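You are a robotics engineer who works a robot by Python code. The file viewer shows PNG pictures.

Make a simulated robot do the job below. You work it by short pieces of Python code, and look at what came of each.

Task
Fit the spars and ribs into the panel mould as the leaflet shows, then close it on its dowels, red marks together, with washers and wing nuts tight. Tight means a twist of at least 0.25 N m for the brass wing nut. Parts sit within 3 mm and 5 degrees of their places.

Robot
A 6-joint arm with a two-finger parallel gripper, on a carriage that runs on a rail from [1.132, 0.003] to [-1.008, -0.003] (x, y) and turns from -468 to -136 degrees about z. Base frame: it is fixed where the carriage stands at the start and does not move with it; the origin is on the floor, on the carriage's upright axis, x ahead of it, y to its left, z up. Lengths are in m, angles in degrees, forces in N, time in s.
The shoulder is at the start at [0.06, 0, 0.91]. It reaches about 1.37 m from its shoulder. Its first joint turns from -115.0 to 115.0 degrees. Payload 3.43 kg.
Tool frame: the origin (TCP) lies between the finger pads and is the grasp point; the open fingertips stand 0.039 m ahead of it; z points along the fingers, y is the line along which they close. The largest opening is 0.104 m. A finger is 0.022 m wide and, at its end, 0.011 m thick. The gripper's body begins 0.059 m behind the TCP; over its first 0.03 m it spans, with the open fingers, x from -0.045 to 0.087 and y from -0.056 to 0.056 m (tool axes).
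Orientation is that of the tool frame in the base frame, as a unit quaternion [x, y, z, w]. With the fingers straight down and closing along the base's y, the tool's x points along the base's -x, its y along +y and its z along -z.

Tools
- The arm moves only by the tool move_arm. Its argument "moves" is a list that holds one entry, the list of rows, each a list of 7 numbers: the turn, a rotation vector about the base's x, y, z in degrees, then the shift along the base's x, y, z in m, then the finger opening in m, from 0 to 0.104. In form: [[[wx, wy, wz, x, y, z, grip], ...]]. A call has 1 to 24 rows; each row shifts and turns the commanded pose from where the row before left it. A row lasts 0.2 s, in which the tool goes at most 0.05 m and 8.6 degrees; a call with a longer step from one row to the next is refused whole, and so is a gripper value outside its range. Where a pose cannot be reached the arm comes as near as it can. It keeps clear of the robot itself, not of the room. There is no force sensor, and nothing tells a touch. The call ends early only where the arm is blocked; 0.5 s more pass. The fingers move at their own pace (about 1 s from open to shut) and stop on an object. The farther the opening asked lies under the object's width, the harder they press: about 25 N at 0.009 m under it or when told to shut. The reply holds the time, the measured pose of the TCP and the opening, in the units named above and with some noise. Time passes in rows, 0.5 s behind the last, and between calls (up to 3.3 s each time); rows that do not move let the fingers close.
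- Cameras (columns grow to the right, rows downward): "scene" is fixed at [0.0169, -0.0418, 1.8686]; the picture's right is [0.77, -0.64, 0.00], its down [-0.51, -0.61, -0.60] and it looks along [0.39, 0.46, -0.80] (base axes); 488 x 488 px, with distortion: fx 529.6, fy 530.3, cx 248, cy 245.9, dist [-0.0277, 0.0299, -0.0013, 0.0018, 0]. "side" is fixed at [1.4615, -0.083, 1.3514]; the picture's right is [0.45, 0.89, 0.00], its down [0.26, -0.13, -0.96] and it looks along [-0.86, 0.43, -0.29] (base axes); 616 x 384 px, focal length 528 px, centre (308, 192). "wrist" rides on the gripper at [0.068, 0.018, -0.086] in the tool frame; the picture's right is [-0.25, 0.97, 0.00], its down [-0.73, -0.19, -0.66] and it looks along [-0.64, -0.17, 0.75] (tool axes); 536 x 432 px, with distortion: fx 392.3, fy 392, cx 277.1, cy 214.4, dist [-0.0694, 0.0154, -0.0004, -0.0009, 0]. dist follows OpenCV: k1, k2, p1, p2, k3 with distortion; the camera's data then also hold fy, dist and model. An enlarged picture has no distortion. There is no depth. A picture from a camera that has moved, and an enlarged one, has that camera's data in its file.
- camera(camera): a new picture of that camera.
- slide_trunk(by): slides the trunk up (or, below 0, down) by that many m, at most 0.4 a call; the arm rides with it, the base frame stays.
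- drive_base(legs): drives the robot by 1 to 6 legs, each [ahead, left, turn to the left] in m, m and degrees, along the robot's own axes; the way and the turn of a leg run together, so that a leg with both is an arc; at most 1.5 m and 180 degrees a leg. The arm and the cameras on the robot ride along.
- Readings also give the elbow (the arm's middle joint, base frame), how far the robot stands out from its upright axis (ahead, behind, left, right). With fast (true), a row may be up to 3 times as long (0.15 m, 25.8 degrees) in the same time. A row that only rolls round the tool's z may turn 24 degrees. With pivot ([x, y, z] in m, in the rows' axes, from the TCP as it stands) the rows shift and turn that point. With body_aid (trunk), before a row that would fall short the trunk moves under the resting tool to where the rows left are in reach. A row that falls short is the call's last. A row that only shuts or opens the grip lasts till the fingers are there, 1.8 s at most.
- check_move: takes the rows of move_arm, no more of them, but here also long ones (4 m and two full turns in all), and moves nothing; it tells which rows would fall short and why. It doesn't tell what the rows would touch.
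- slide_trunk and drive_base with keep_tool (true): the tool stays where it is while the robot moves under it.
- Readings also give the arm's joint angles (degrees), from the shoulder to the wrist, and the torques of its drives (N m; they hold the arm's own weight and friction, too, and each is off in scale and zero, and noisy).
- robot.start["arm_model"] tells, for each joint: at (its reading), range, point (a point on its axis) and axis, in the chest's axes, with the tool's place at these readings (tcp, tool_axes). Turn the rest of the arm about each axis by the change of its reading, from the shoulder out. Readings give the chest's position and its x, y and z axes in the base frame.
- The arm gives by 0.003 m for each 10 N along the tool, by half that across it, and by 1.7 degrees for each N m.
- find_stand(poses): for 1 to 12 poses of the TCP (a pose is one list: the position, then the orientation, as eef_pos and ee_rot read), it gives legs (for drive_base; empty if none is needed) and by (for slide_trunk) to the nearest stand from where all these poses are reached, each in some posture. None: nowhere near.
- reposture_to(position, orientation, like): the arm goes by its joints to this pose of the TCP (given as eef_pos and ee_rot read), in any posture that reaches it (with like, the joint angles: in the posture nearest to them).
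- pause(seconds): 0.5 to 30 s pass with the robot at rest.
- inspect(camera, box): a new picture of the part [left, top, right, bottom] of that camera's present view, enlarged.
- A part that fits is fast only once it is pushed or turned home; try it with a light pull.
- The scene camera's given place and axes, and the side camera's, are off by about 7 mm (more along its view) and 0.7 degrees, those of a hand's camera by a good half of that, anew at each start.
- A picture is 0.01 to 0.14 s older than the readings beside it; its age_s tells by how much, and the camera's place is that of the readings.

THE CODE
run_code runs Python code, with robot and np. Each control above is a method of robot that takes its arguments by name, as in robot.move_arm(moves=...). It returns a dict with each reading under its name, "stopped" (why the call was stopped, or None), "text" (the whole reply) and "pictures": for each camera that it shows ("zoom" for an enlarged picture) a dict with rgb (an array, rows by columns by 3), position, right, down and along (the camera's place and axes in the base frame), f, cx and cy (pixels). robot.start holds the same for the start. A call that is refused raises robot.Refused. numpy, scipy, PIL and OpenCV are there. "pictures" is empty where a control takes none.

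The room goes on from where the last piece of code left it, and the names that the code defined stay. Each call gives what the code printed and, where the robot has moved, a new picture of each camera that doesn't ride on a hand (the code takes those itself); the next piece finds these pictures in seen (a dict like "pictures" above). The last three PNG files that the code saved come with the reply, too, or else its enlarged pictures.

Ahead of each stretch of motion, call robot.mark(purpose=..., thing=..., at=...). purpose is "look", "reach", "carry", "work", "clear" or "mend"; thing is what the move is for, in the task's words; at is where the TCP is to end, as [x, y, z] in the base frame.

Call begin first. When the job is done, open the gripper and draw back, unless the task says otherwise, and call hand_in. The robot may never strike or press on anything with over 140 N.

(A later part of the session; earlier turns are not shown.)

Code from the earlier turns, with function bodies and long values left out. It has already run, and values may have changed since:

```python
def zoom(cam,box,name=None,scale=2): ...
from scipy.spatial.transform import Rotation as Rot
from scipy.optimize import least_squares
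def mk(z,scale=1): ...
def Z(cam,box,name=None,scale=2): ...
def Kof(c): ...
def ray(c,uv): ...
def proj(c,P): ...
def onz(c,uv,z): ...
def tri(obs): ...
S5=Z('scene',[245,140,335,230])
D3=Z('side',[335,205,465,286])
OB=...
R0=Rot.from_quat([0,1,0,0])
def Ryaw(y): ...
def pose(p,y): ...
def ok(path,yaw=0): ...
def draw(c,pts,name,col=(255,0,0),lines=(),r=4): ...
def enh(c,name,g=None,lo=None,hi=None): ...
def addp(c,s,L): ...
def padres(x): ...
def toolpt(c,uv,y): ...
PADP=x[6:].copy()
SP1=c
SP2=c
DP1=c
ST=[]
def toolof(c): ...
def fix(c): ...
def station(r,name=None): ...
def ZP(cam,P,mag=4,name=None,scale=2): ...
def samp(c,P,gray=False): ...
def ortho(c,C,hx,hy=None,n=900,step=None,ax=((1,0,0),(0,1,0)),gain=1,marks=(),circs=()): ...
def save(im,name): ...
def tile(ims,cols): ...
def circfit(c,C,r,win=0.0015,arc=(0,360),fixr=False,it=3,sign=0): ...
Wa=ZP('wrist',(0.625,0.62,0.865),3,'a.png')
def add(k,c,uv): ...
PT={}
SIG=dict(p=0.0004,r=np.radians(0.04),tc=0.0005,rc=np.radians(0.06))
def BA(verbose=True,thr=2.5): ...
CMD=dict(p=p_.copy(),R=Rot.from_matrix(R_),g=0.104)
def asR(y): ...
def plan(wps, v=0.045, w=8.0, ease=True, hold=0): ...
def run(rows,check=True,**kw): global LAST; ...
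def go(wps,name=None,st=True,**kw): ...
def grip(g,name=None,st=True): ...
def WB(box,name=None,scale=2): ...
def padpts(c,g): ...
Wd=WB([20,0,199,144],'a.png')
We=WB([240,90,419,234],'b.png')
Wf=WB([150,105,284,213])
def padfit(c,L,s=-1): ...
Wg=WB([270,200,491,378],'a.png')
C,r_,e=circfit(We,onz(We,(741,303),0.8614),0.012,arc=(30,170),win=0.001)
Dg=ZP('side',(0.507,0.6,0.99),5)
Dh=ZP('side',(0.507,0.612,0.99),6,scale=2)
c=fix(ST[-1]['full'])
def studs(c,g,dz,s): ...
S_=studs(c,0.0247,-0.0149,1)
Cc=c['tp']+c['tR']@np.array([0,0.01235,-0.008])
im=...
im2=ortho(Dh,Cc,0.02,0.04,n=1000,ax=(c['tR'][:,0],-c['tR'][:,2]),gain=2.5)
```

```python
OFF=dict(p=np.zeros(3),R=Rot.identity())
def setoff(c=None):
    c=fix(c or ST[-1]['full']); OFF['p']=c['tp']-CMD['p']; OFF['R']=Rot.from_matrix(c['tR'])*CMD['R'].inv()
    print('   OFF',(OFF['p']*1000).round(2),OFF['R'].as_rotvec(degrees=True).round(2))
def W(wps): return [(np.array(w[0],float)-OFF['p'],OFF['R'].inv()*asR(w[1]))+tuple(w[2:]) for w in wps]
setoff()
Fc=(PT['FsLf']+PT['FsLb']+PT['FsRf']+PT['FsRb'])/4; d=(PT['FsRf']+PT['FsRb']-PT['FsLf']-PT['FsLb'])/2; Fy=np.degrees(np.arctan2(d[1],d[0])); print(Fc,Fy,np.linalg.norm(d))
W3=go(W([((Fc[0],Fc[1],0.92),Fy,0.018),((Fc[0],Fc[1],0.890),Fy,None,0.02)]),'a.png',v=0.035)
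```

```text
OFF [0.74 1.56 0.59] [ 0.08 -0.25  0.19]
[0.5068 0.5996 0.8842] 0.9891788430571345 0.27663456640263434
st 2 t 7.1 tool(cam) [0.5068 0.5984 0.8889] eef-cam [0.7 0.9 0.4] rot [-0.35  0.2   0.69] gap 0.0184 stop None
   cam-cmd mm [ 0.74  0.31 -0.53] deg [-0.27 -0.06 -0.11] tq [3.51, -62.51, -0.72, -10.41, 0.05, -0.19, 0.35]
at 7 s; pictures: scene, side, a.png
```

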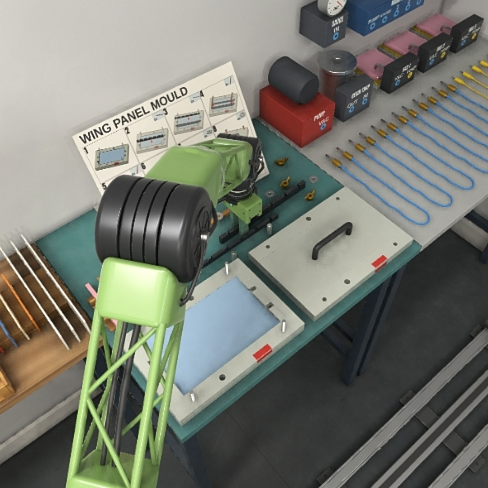

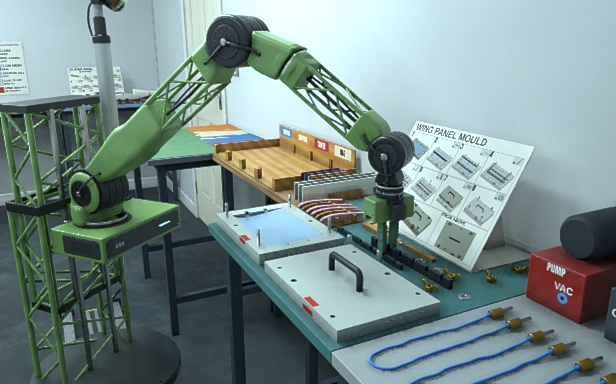

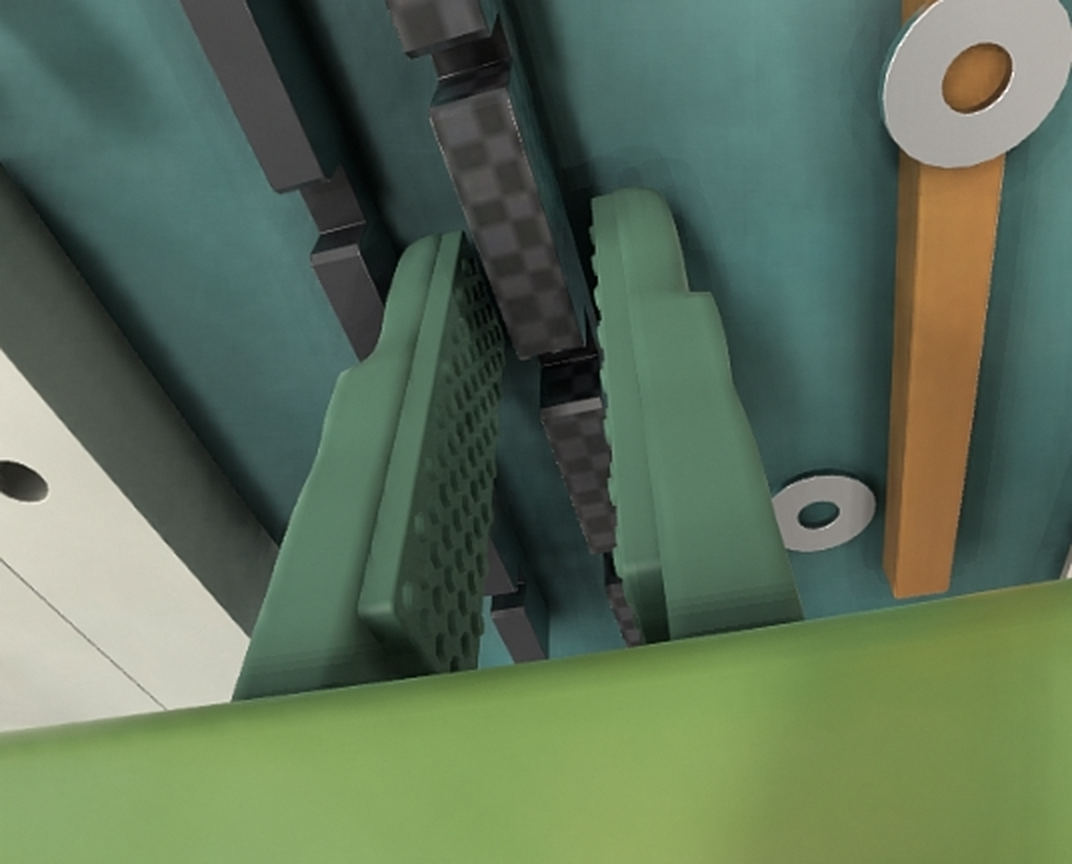

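```python
Wh=WB([380,0,536,126]); Wi=WB([370,205,504,313],'a.png'); Wj=WB([0,190,134,298]); Wk=WB([170,105,304,213]); 
C,r_,e=circfit(Wh,PT['w1'],0.0045,win=0.002); print('w1',C,r_,e); C,r_,e=circfit(Wh,C,0.012,arc=(-150,20),win=0.001); print('w1',C,r_,e); add('w1',Wh,proj(Wh,C))
C,r_,e=circfit(Wi,PT['w2'],0.012,arc=(-30,130),win=0.002); print('w2',C,r_,e);C2,r_,e=circfit(Wi,C,0.0045,win=0.001); print('w2',C2,r_,e); add('w2',Wi,proj(Wi,C))
C,r_,e=circfit(Wj,PT['lhBL'],0.005,arc=(-40,200),win=0.002); print('lh',C,r_,e); add('lhBL',Wj,proj(Wj,C))
save(tile([ortho(Wh,PT['w1'],0.016,n=400,circs=[(PT['w1'],0.012)]),ortho(Wi,PT['w2'],0.016,n=400,circs=[(PT['w2'],0.012)]),ortho(Wj,PT['lhBL'],0.01,n=400,circs=[(C,r_)])],3),'b.png')
S_=studs(Wk,0.0189,-0.1877*(0.1041-0.0189),-1); draw(Wk,list(S_.values()),'c.png',r=3)
print(proj(Wi,PT['stF']),proj(Wi,PT['stB']))
```

```text
w1 [0.4878 0.6595 0.8739] 0.004359168886769839 0.0061682192450019
w1 [0.4878 0.6596 0.8739] 0.01170346732897317 0.02011521140159265
w2 [0.5771 0.6393 0.8639] 0.011749824749159542 0.019938150670745267
w2 [0.5771 0.6393 0.8639] 0.004351939996503684 0.022446689671388326
lh [0.5121 0.5059 0.8856] 0.004898905272807226 0.01985153670089378
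[630.731  765.0702] [836.9123 732.9027]
at 7 s; pictures: a.png, b.png, c.png
```

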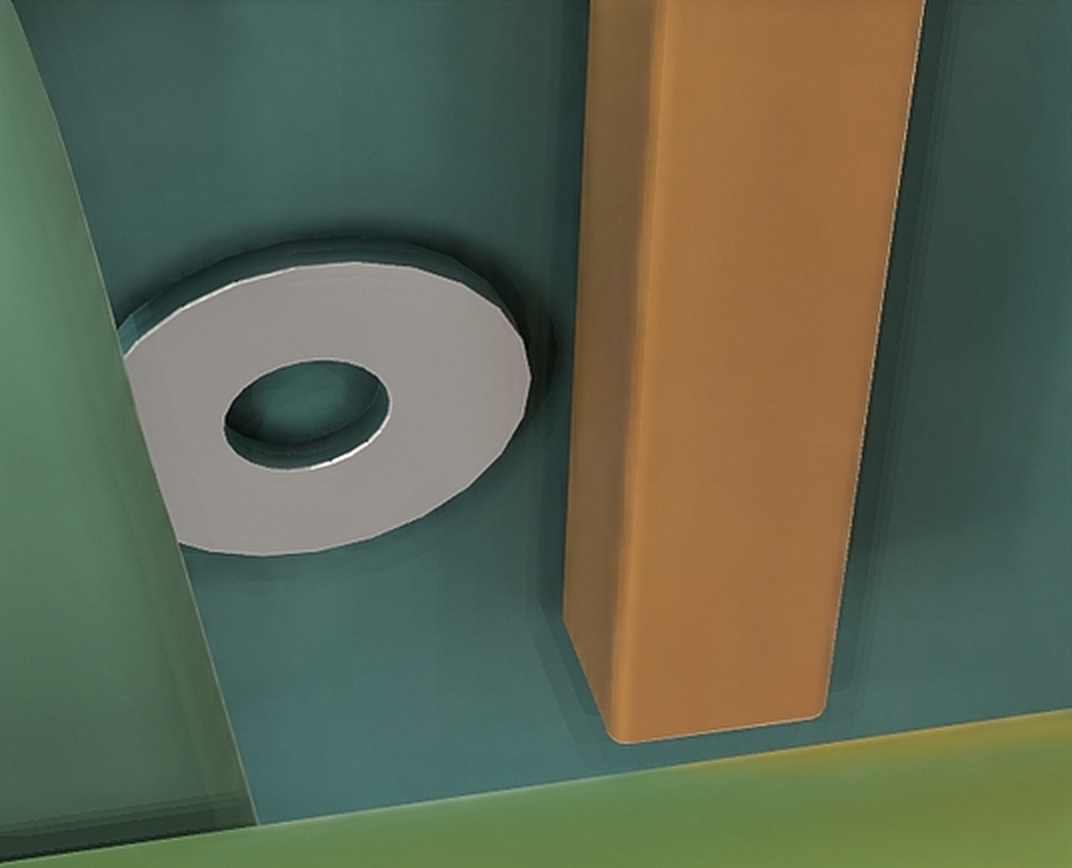

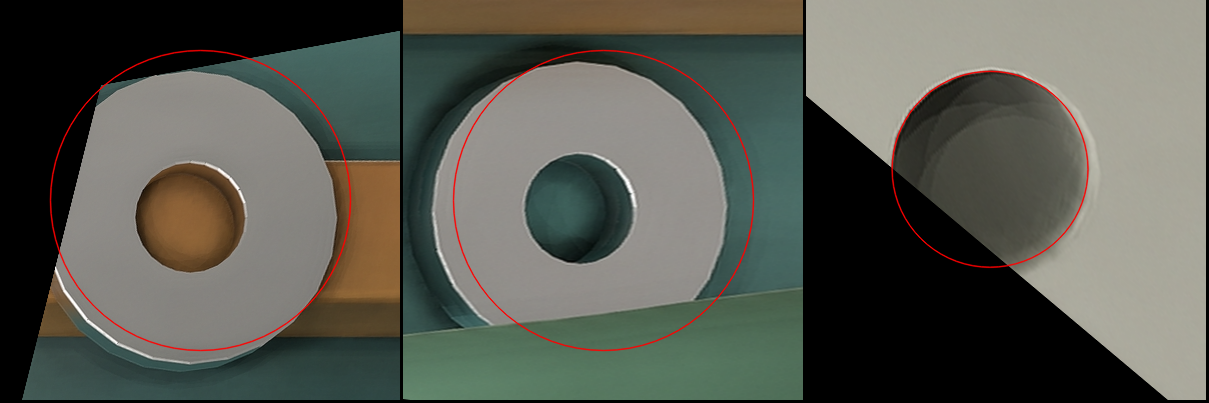

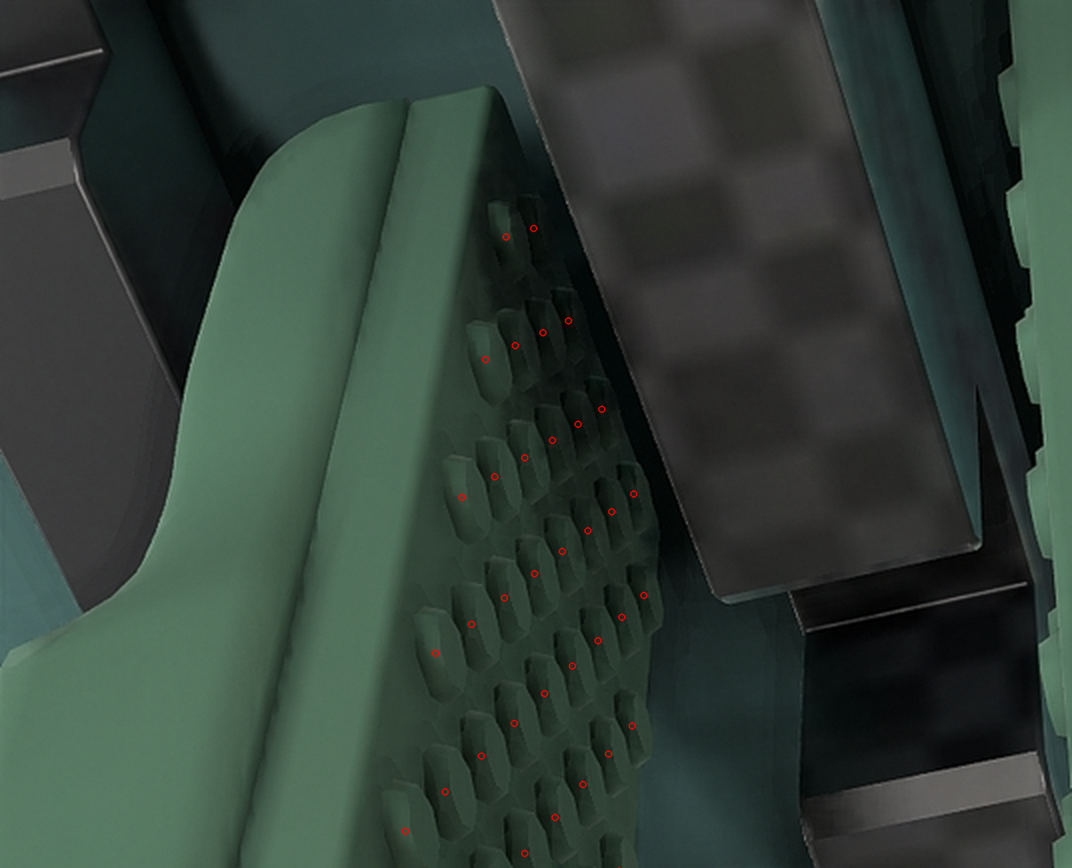

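```python
def tipz(g): return 0.039-0.1877*(0.1041-g)
add('stF',Wi,(616,745)); add('stB',Wi,(827,716))
BA()
for k in('FsLf','FsRb','w1','w2','lhFL','lhBL','lhBR','lhFR','sFL','sBR'): print(k,PT[k])
c=fix(ST[-1]['full']); print('tool',c['tp'],(Rot.from_matrix(c['tR'])*R0.inv()).as_rotvec(degrees=True))
for c_,k in((Wh,'w1'),(Wi,'w2')): print(circfit(c_,PT[k],0.012,arc=(-30,20) if 0 else ((-150,20) if k=='w1' else (-30,130)),win=0.001))
```

```text
rms 0.61 mount [-0.02  -0.038 -0.007] [ 0.0609  0.018  -0.086 ]
scene [0.42 0.81 0.11] [3.2 2.3 0.5]
side [-0.12  0.56 -0.18] [-1.5 -5.8 -0.5]
 st 0 [ 0.069 -0.025  0.045] [-0.15  0.25  0.72]
 st 1 [ 0.031 -0.064  0.045] [ 0.25 -0.49 -1.47]
 st 2 [-0.014  0.024 -0.073] [-0.12  0.3   0.75]
outl []
FsLf [0.3679 0.5921 0.8831]
FsRb [0.6454 0.6068 0.8832]
w1 [0.4885 0.6607 0.8728]
w2 [0.5792 0.6399 0.8627]
lhFL [0.5129 0.3188 0.8846]
lhBL [0.5131 0.5039 0.8846]
lhBR [0.7425 0.504  0.8846]
lhFR [0.742  0.3185 0.8846]
sFL [0.1642 0.3193 0.9314]
sBR [0.394  0.5044 0.9314]
tool [0.5067 0.5987 0.8896] [-0.3633  0.2207  0.6205]
(array([0.4885, 0.6607, 0.8728]), np.float64(0.01191178653520737), 0.02049339425046117)
(array([0.5791, 0.6399, 0.8627]), np.float64(0.011939950667916038), 0.020475520407949206)
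at 7 s; pictures: none, as the robot has not moved
```

```python
c=grip(0.0,'a.png')
zm=PT['hF'][2]; print('zm',zm)
for nm,c_,L in [('L rear',SP1,[(362,271),(409,330),(458,197),(510,259)]),('L front',SP1,[(607,587),(666,661),(706,507),(768,589)]),('R rear',SP2,[(304,159),(359,216),(223,222),(277,278)]),('R front',SP2,[(569,423),(635,492),(486,489),(553,556)]),('cav',SP1,[(950,824),(849,903),(165,17)]),('cav',SP2,[(15,16),(745,753),(832,687)])]:
    print(nm,[onz(fix(c_),uv,zm)[:2].round(4).tolist() for uv in L])
for k in('mFL','mFR','mBR','sFL','sFR','sBL','sBR','hF','hB'): print(k,PT[k])
```

```text
st 3 t 7.6 tool(cam) [0.5067 0.5984 0.8889] eef-cam [0.7 0.9 0.5] rot [-0.35  0.19  0.7 ] gap 0.01 stop None
   cam-cmd mm [ 0.65  0.32 -0.52] deg [-0.26 -0.07 -0.11] tq [3.35, -60.26, -0.58, -12.46, 0.22, 0.17, 0.28]
zm 0.8907446883812242
L rear [[0.1393, 0.4416], [0.1394, 0.4313], [0.1539, 0.4422], [0.1542, 0.4311]]
L front [[0.1393, 0.388], [0.1394, 0.3757], [0.1542, 0.3887], [0.154, 0.3753]]
R rear [[0.4185, 0.4426], [0.4183, 0.4309], [0.4038, 0.442], [0.4036, 0.4306]]
R front [[0.4185, 0.3885], [0.4182, 0.3751], [0.4036, 0.3881], [0.4037, 0.3748]]
cav [[0.1538, 0.3373], [0.139, 0.3372], [0.1392, 0.4866]]
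cav [[0.4034, 0.4858], [0.4033, 0.3371], [0.4183, 0.3369]]
mFL [0.1195 0.303  0.8907]
mFR [0.4383 0.3025 0.8907]
mBR [0.4383 0.5207 0.8907]
sFL [0.1642 0.3193 0.9314]
sFR [0.3936 0.3192 0.9313]
sBL [0.1646 0.5047 0.9314]
sBR [0.394  0.5044 0.9314]
hF [0.2337 0.3192 0.8907]
hB [0.2934 0.5044 0.8907]
at 8 s; pictures: scene, side, a.png
```

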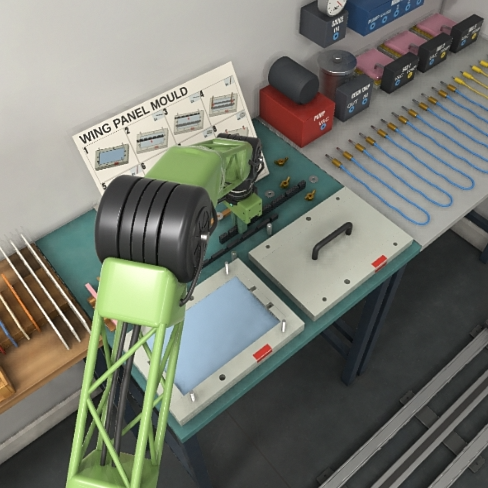

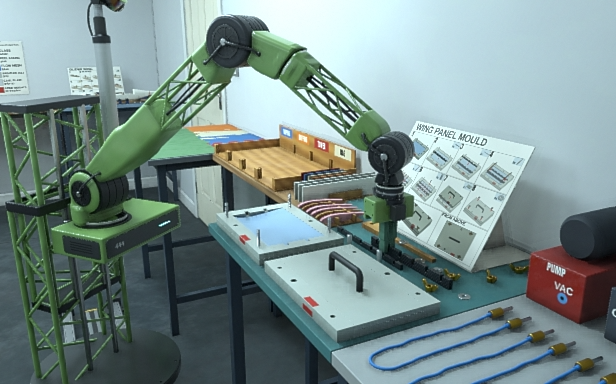

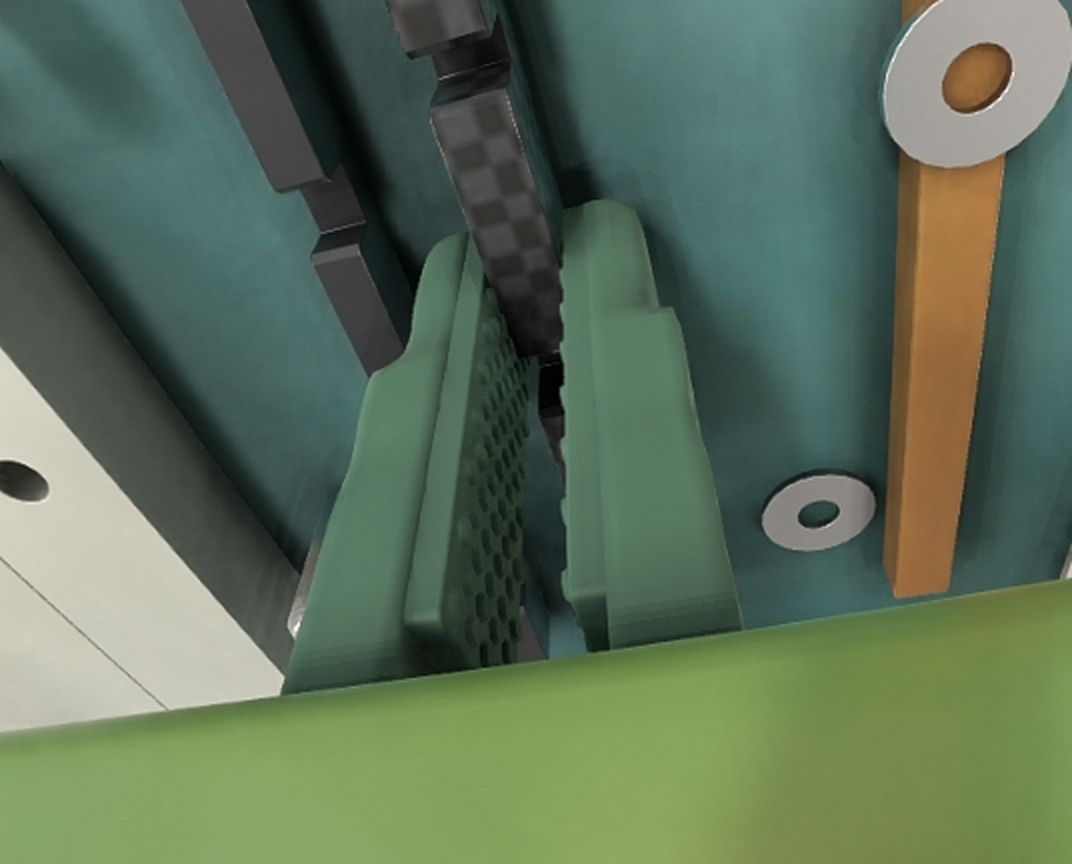

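```python
ST[3]['d']=ST[2]['d'].copy(); c=fix(ST[3]['full'])
Wl=WB([170,0,330,129]); 
Sa=ZP('scene',PT['FsRf'],6); Sb=ZP('scene',PT['FsLf'],6); Da=ZP('side',PT['FsRf'],6); Db=ZP('side',PT['FsLf'],6)
zt=PT['FsRf'][2]
ims=[ortho(c_,((PT[k+'f']+PT[k+'b'])/2),0.012,n=400,step=0.005,gain=1.8,marks=[PT[k+'f'],PT[k+'b']]) for c_,k in((Sb,'FsL'),(Sa,'FsR'),(Db,'FsL'),(Da,'FsR'))]
save(tile(ims,2),'a.png')
save(tile([ortho(Wl,(0.487,0.599,zt),0.016,0.01,n=900,step=0.002,gain=1.5),ortho(Wk,(0.525,0.599,zt),0.016,0.01,n=900,step=0.002,gain=1.5)],1),'b.png')
```

```text
at 8 s; pictures: a.png, b.png
```

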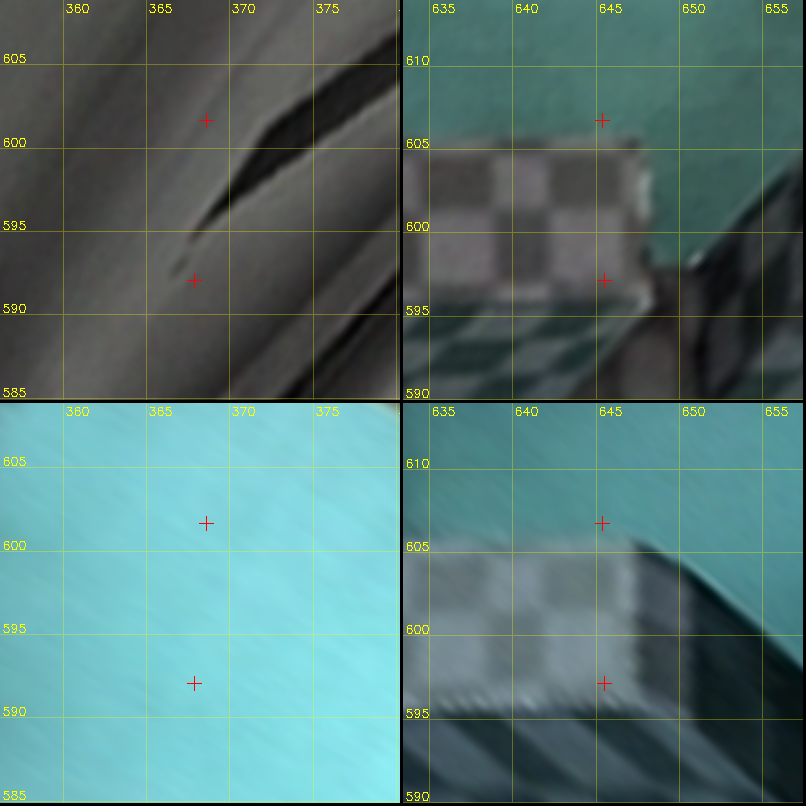

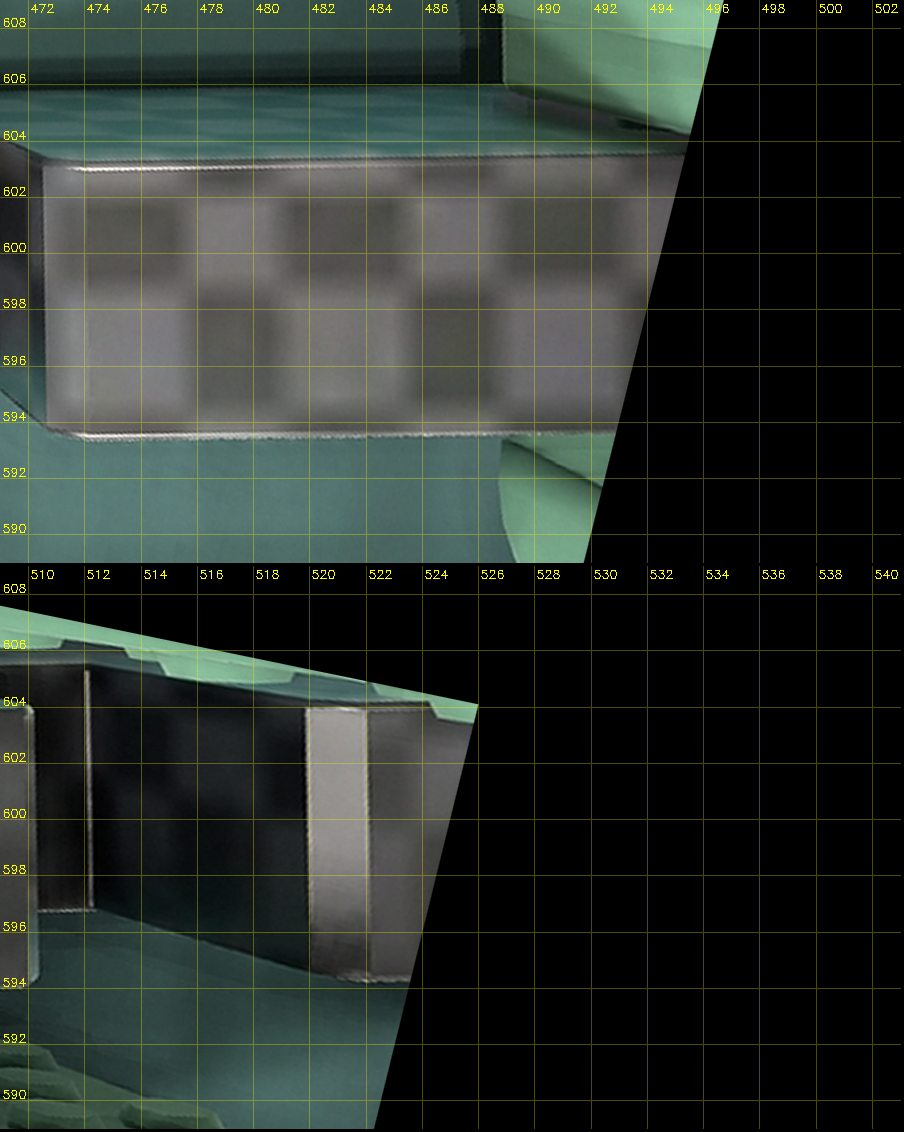

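```python
S6=fix(Z('scene',[185,150,335,300],'a.png')); D6=fix(Z('side',[335,205,485,298],'b.png'))
```

```text
at 8 s; pictures: a.png, b.png
```

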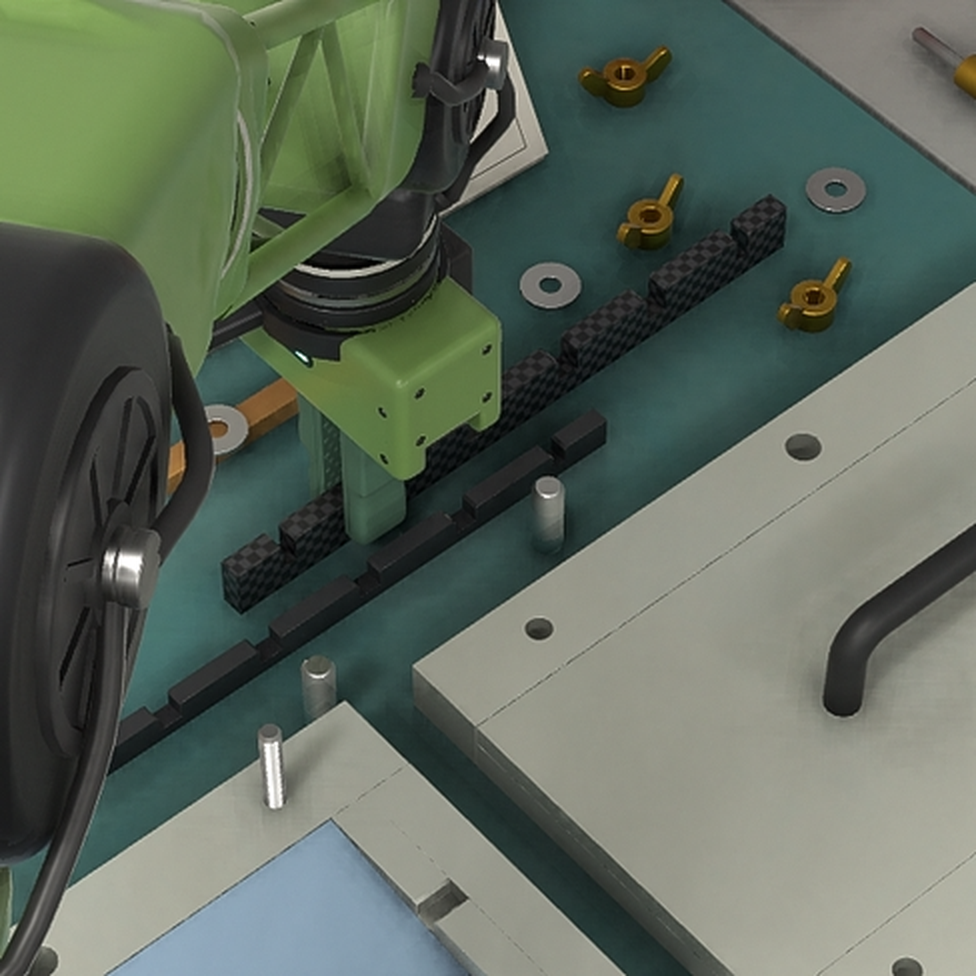

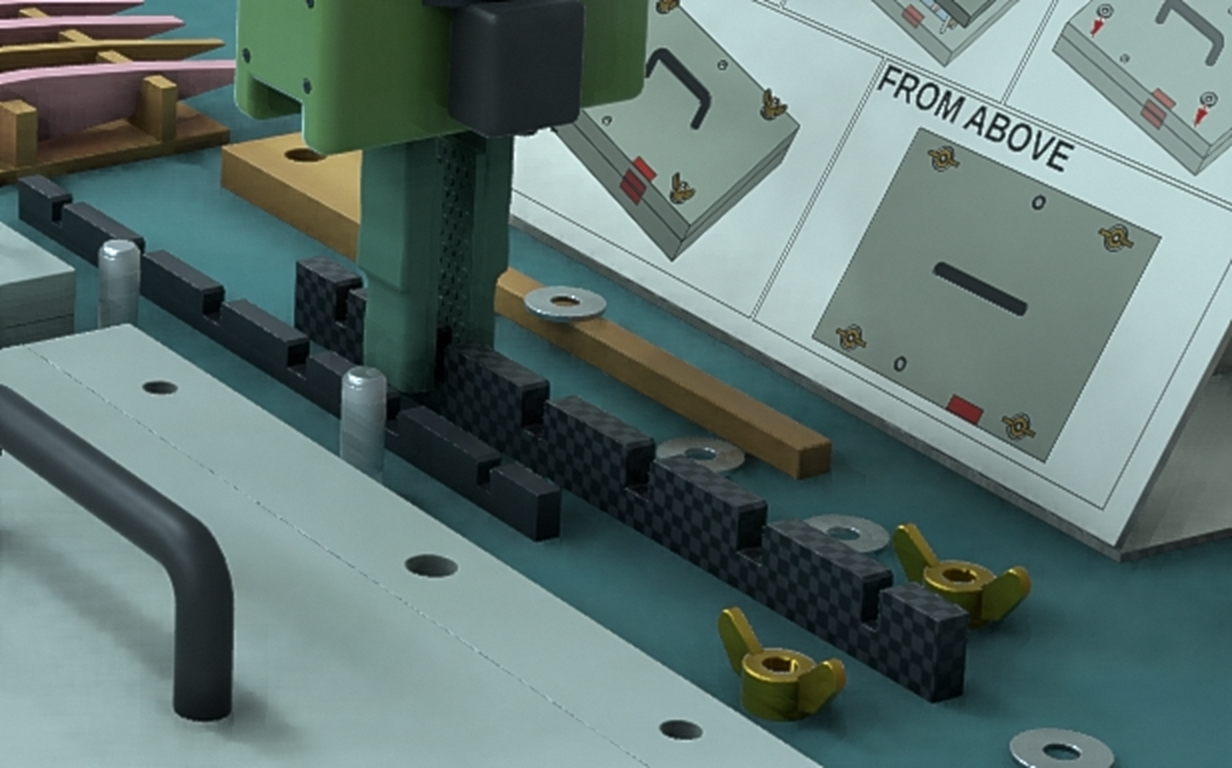

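```python
for k,a,b in [('Lf',(237,580),(297,265)),('Lb',(222,563),(324,257)),('Rf',(787,210),(934,619)),('Rb',(771,194),(967,611))]:
    print(k,tri([(S6,a),(D6,b)]),onz(S6,a,zt))
for k in('n1','n2','n3','w1','w3','w4','dw1','dw2'): print(k,proj(S6,PT[k]).round())
for k in ['FsLf','FsLb','FsRf','FsRb']: pass
robot.mark(purpose='mend',thing='front spar',at=[0.585,0.600,0.89])
setoff(ST[3]['full'])
grip(0.019,st=False)
c=go(W([((0.5848,0.5998,0.8896),0.7,None)]),'a.png',v=0.03)
```

```text
Lf (array([0.4462, 0.5933, 0.8818]), array([0.0001, 0.0001])) [0.4455 0.5923 0.8832]
Lb (array([0.4465, 0.6026, 0.8828]), array([0.0003, 0.0003])) [0.4462 0.602  0.8832]
Rf (array([0.7227, 0.5963, 0.8833]), array([0.0003, 0.0003])) [0.7225 0.596  0.8832]
Rb (array([0.7234, 0.6062, 0.8837]), array([0.0001, 0.0001])) [0.7237 0.6064 0.8832]
n1 [814. 297.]
n2 [650. 215.]
n3 [625.  73.]
w1 [216. 429.]
w3 [550. 285.]
w4 [836. 189.]
dw1 [318. 666.]
dw2 [548. 486.]
   OFF [0.53 0.62 0.23] [-0.28 -0.04 -0.18]
st 4 t 9.4 tool(cam) [0.5849 0.6014 0.8904] eef-cam [1.  0.5 0. ] rot [0.4  0.33 0.58] gap 0.019 stop None
   cam-cmd mm [0.61 2.2  1.02] deg [ 0.12  0.29 -0.29] tq [2.28, -63.96, -2.12, -13.26, -0.09, 0.2, 0.16]
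at 9 s; pictures: scene, side, a.png
```

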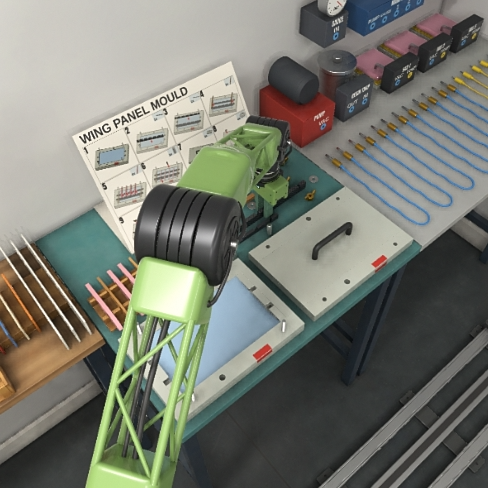

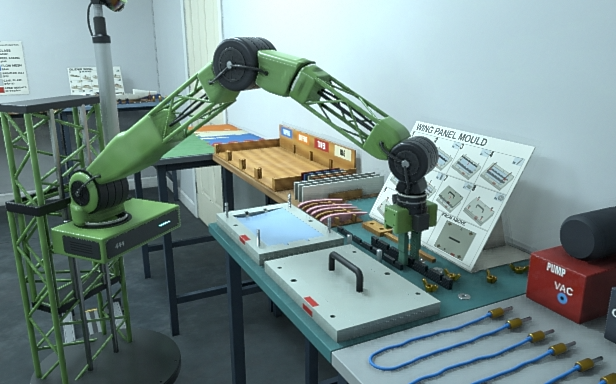

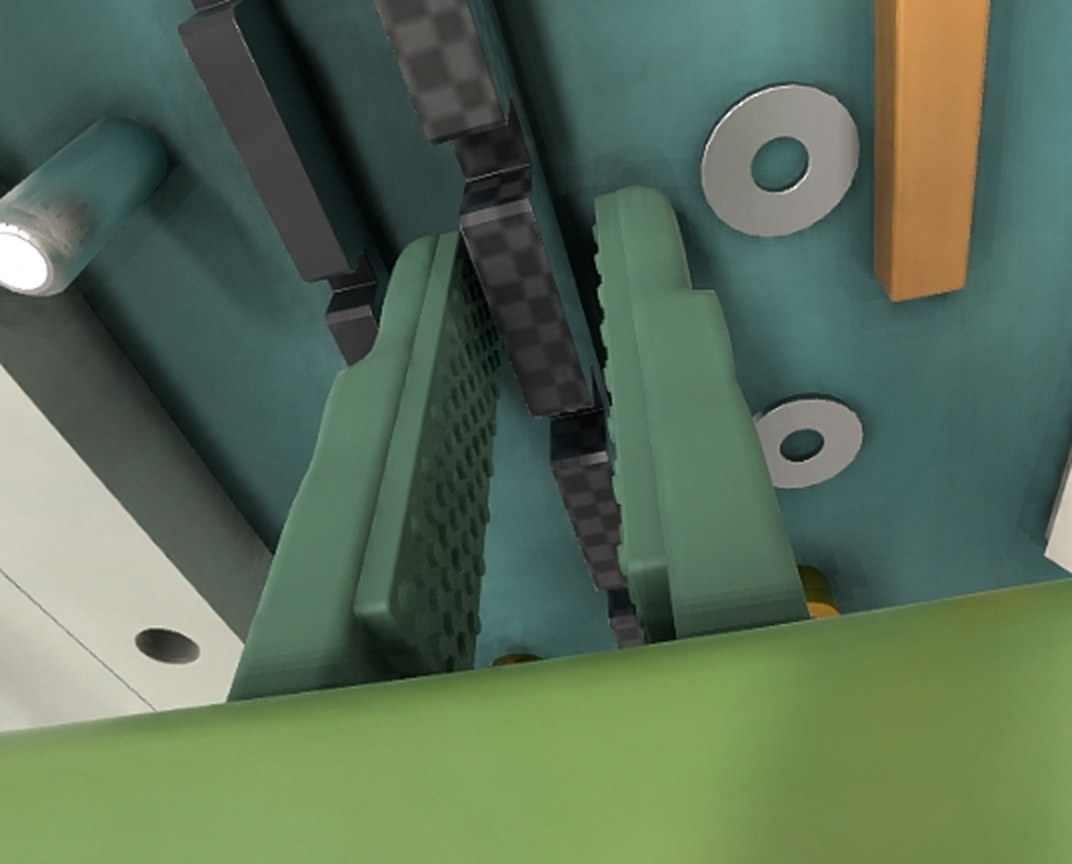

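```python
Wm0=WB([200,120,360,249])
c=grip(0.0)
Wm=WB([170,20,330,149]); Wn=WB([330,25,509,169],'a.png'); Wo=WB([50,270,184,378]); Wp=WB([340,170,536,328],'b.png')
C,r_,e=circfit(Wn,PT['w2'],0.0045,win=0.002); C,r_,e=circfit(Wn,C,0.012,arc=(-90,90),win=0.001); print('w2',C,r_,e); add('w2',Wn,proj(Wn,C))
C,r_,e=circfit(Wp,PT['w3'],0.0045,win=0.002); C,r_,e=circfit(Wp,C,0.012,arc=(-60,110),win=0.001); print('w3',C,r_,e); add('w3',Wp,proj(Wp,C))
C,r_,e=circfit(Wo,PT['ldB'],0.0065,win=0.003); print('ldB',C,r_,e); add('ldB',Wo,proj(Wo,C))
print(proj(Wn,PT['stF']),proj(Wn,PT['stB']),proj(Wp,PT['leafR']))
```

```text
st 5 t 10.2 tool(cam) [0.5848 0.6013 0.8902] eef-cam [ 1.   0.5 -0. ] rot [0.4  0.3  0.58] gap 0.0101 stop None
   cam-cmd mm [0.56 2.1  0.86] deg [ 0.12  0.26 -0.3 ] tq [4.78, -66.38, -1.01, -11.75, -0.34, 0.15, 0.33]
w2 [0.578  0.6401 0.8627] 0.011816056927514784 0.01948486752437127
w3 [0.637  0.6405 0.8628] 0.011833385828992397 0.019566332149778543
ldB [0.6408 0.5048 0.8846] 0.006674539446581644 0.08819494586408896
[679.0593 781.0963] [894.9142 737.0082] [993.6953 597.1615]
at 10 s; pictures: scene, side, a.png, b.png
```

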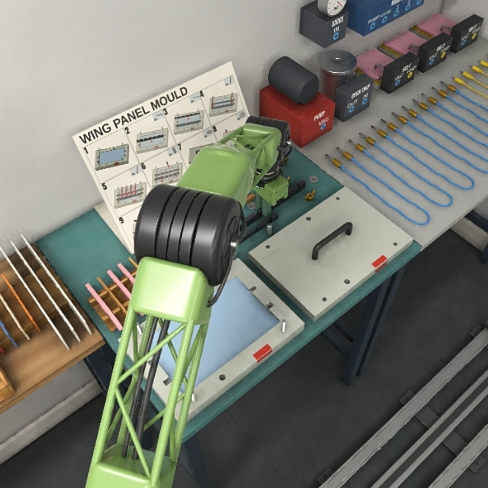

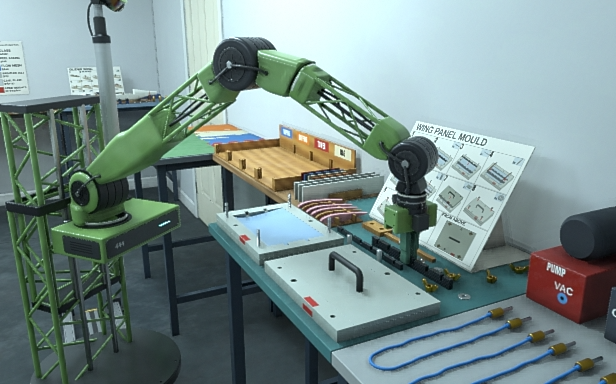

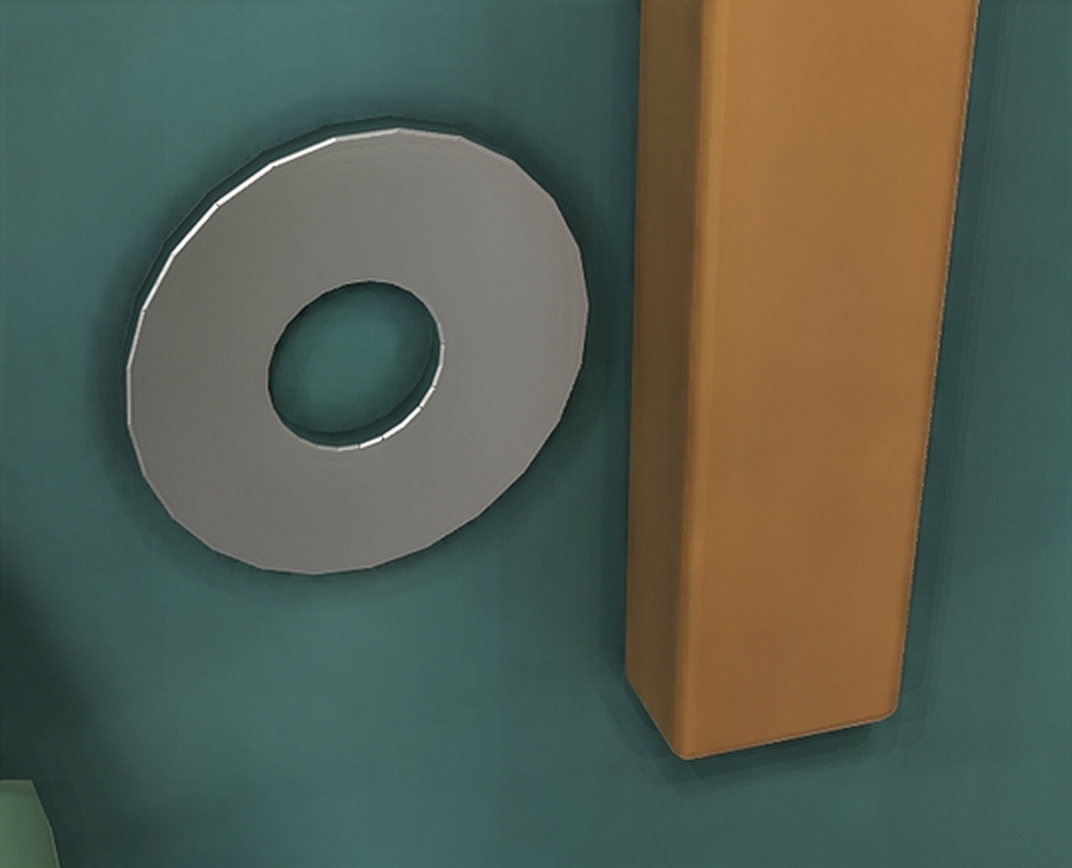

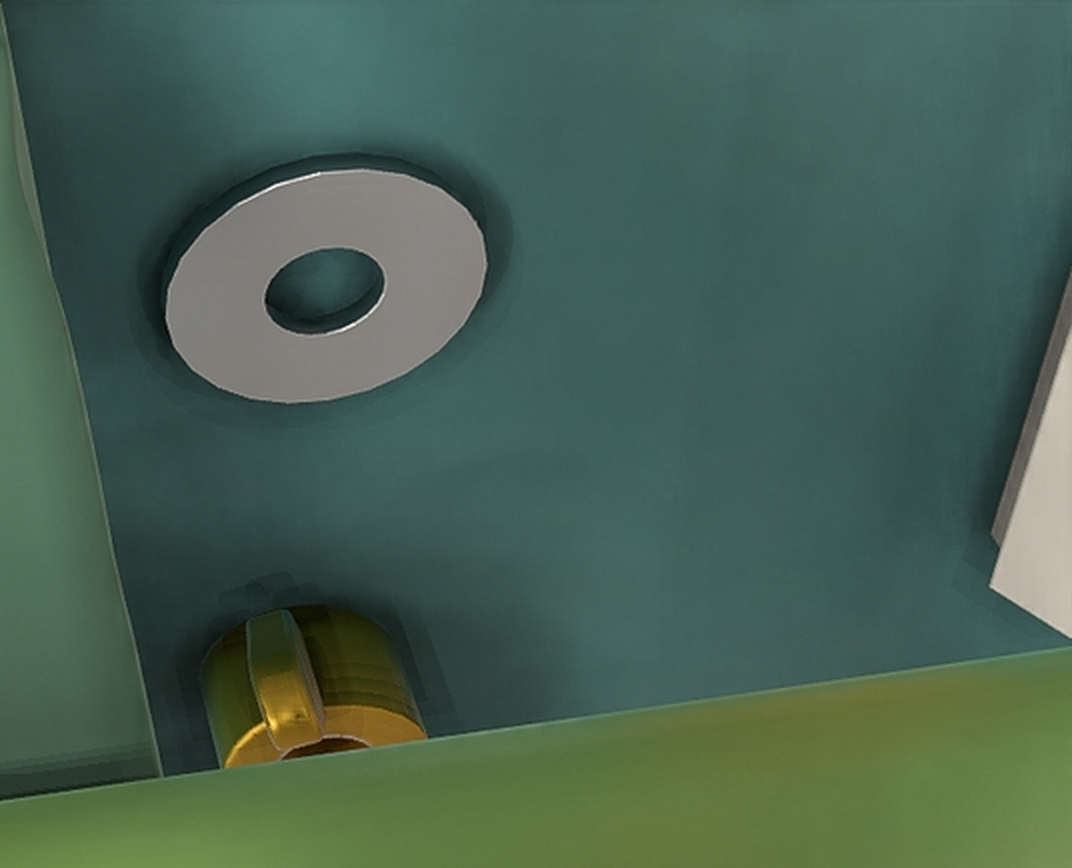

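```python
add('stF',Wn,(682,762)); add('stB',Wn,(899,717)); add('leafR',Wp,(989,586))
for k in ['FsLf','FsLb','FsRf','FsRb']: pass
BA()
ST[4]['d']=ST[5]['d'].copy()
c=fix(ST[5]['full']); print('tool',c['tp'],(Rot.from_matrix(c['tR'])*R0.inv()).as_rotvec(degrees=True))
zt=PT['FsRf'][2]; print(zt,PT['w2'],PT['hF'])
S7=fix(Z('scene',[270,170,325,225])); D7=ZP('side',(0.45,0.6,0.875),6)
save(tile([ortho(Wm,(0.566,0.601,zt),0.016,0.008,n=900,step=0.002,gain=1.5),ortho(Wm0,(0.606,0.601,zt),0.016,0.008,n=900,step=0.002,gain=1.5)],1),'a.png')
save(tile([ortho(S7,(0.72,0.602,zt),0.012,n=500,step=0.005,gain=1.8),ortho(D7,(0.45,0.6,zt),0.012,n=500,step=0.005,gain=1.8)],2),'b.png')
```

```text
rms 0.61 mount [-0.027 -0.041 -0.011] [ 0.0609  0.018  -0.086 ]
scene [0.41 0.81 0.08] [2.6 2.8 0.6]
side [-0.12  0.57 -0.21] [-2.  -6.3 -0.7]
 st 0 [ 0.067 -0.012  0.008] [-0.32  0.31  0.59]
 st 1 [ 0.026 -0.05   0.004] [ 0.02 -0.37 -1.62]
 st 2 [-0.    0.02 -0.08] [-0.4   0.38  0.59]
 st 5 [ 0.002 -0.028  0.095] [ 0.69 -0.26  0.45]
outl [('leafR', 'side', None, [-2.7, 1.1])]
tool [0.5855 0.601  0.8907] [0.4008 0.271  0.6737]
0.8829965341495282 [0.579  0.64   0.8625] [0.2332 0.3195 0.8906]
at 10 s; pictures: a.png, b.png
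```

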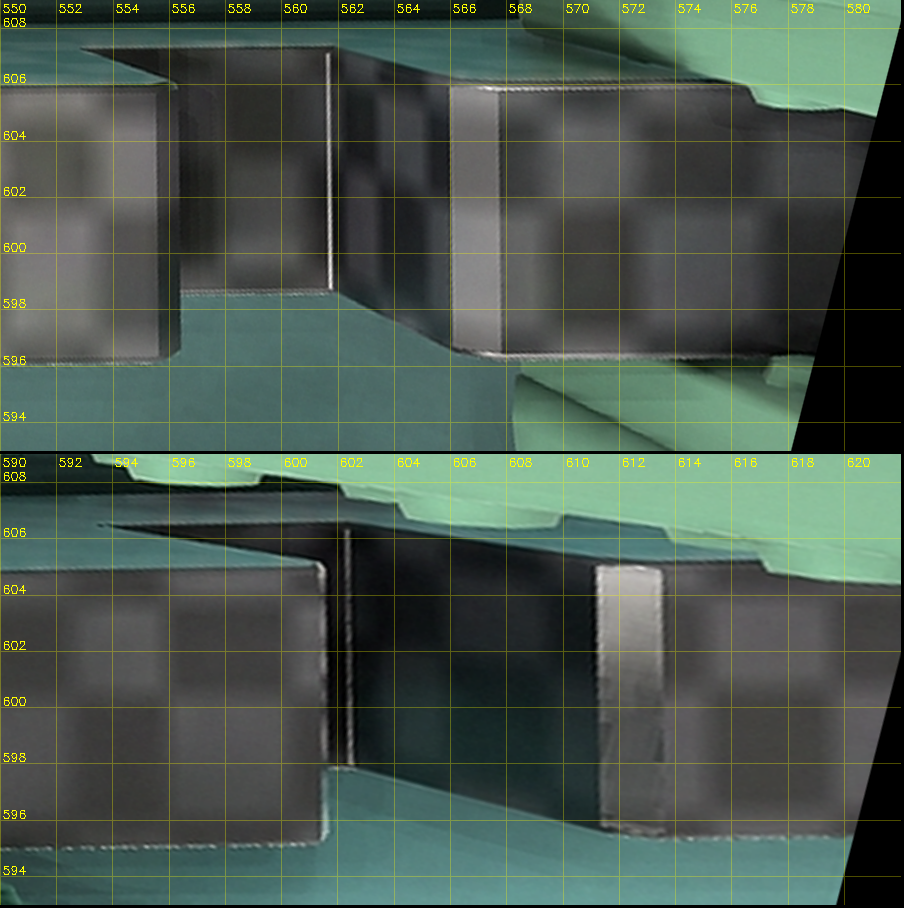

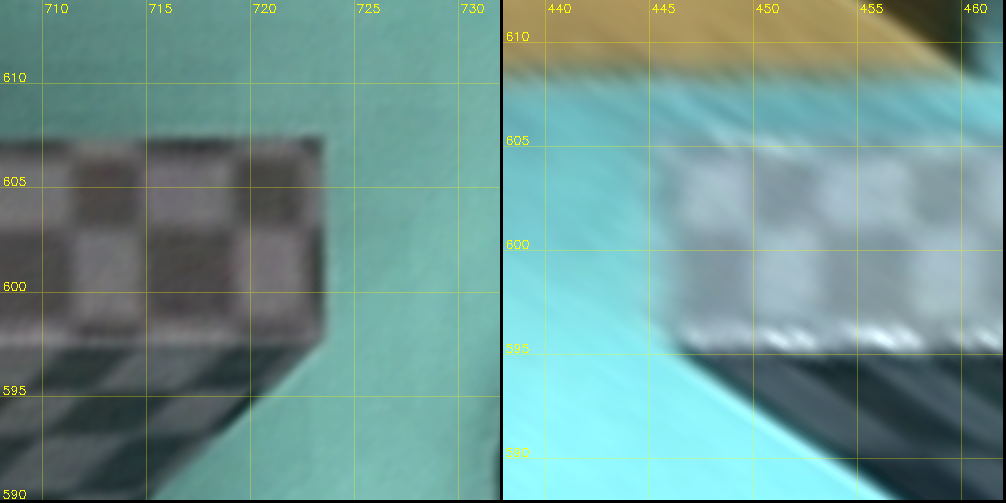

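```python
HELD={}
def Rz(y): return Rot.from_euler('z',y,degrees=True)
def sethold(c,P,R):
    c=fix(c); Rt=Rot.from_matrix(c['tR']); HELD['p']=Rt.inv().apply(np.array(P)-c['tp']); HELD['R']=Rt.inv()*R
    print('held at',(HELD['p']*1000).round(2),(R0*HELD['R']).as_rotvec(degrees=True).round(2))
def toolfor(P,R):
    Rt=R*HELD['R'].inv(); return np.array(P,float)-Rt.apply(HELD['p']),Rt
def partat(c=None):
    c=fix(c or ST[-1]['full']); Rt=Rot.from_matrix(c['tR']); return c['tp']+Rt.apply(HELD['p']),Rt*HELD['R']
def pockets():
    zm=PT['hF'][2]; o={}
    for nm,c_,L in [('Lr',SP1,[(362,271),(409,330),(458,197),(510,259)]),('Lf',SP1,[(607,587),(666,661),(706,507),(768,589)]),('Rr',SP2,[(304,159),(359,216),(223,222),(277,278)]),('Rf',SP2,[(569,423),(635,492),(486,489),(553,556)])]:
        Q=np.array([onz(fix(c_),uv,zm) for uv in L]); o[nm]=np.array([Q[:2,0].mean(),Q[:,1].mean(),zm])
    return o
PK=pockets(); print(PK)
zm=PT['hF'][2]
print('depth',zm-tri([(fix(SP1),(721,556)),(fix(DP1),(441,377))])[0][2], zm-tri([(fix(SP1),(470,226)),(fix(DP1),(755,299))])[0][2])
sethold(ST[5]['full'],(0.5846,0.6013,zt),Rz(0.49))
OFF['p']=np.array([0.0008,0.001,0.0005]); OFF['R']=Rot.from_rotvec([0,0.1,-0.1],degrees=True)
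Fp=(PK['Lf']+PK['Rf'])/2
p,R=toolfor((Fp[0],Fp[1],zm+0.0225+0.022),Rz(-0.05)); print(p)
robot.mark(purpose='carry',thing='front spar',at=[float(p[0]),float(p[1]),0.909])
p0=ST[5]['full']['tp']
c=go(W([((p0[0],p0[1],0.93),R,None,0.03),((p0[0]-0.01,p0[1]-0.008,0.975),R,None),((p[0]+0.03,p[1]+0.02,0.98),R,None),((p[0],p[1],0.965),R,None,0.03),(p,R,None,0.02)]),'a.png')
```

```text
{'Lr': array([0.139 , 0.4369, 0.8906]), 'Lf': array([0.139 , 0.3823, 0.8906]), 'Rr': array([0.418 , 0.4368, 0.8906]), 'Rf': array([0.418 , 0.3818, 0.8906])}
depth 0.011774907517175803 0.007090631269916492
held at [0.88 0.24 7.68] [-0.4  -0.27 -0.18]
[0.2794 0.3818 0.9427]
st 6 t 13.4 tool(cam) [0.2799 0.3819 0.9411] eef-cam [0.8 0.3 1. ] rot [0.36 0.22 0.11] gap 0.0101 stop None
   cam-cmd mm [ 1.32  1.1  -1.1 ] deg [-0.04  0.05 -0.13] tq [3.33, -37.7, -0.09, -7.43, -0.26, -0.15, 0.46]
at 13 s; pictures: scene, side, a.png
```

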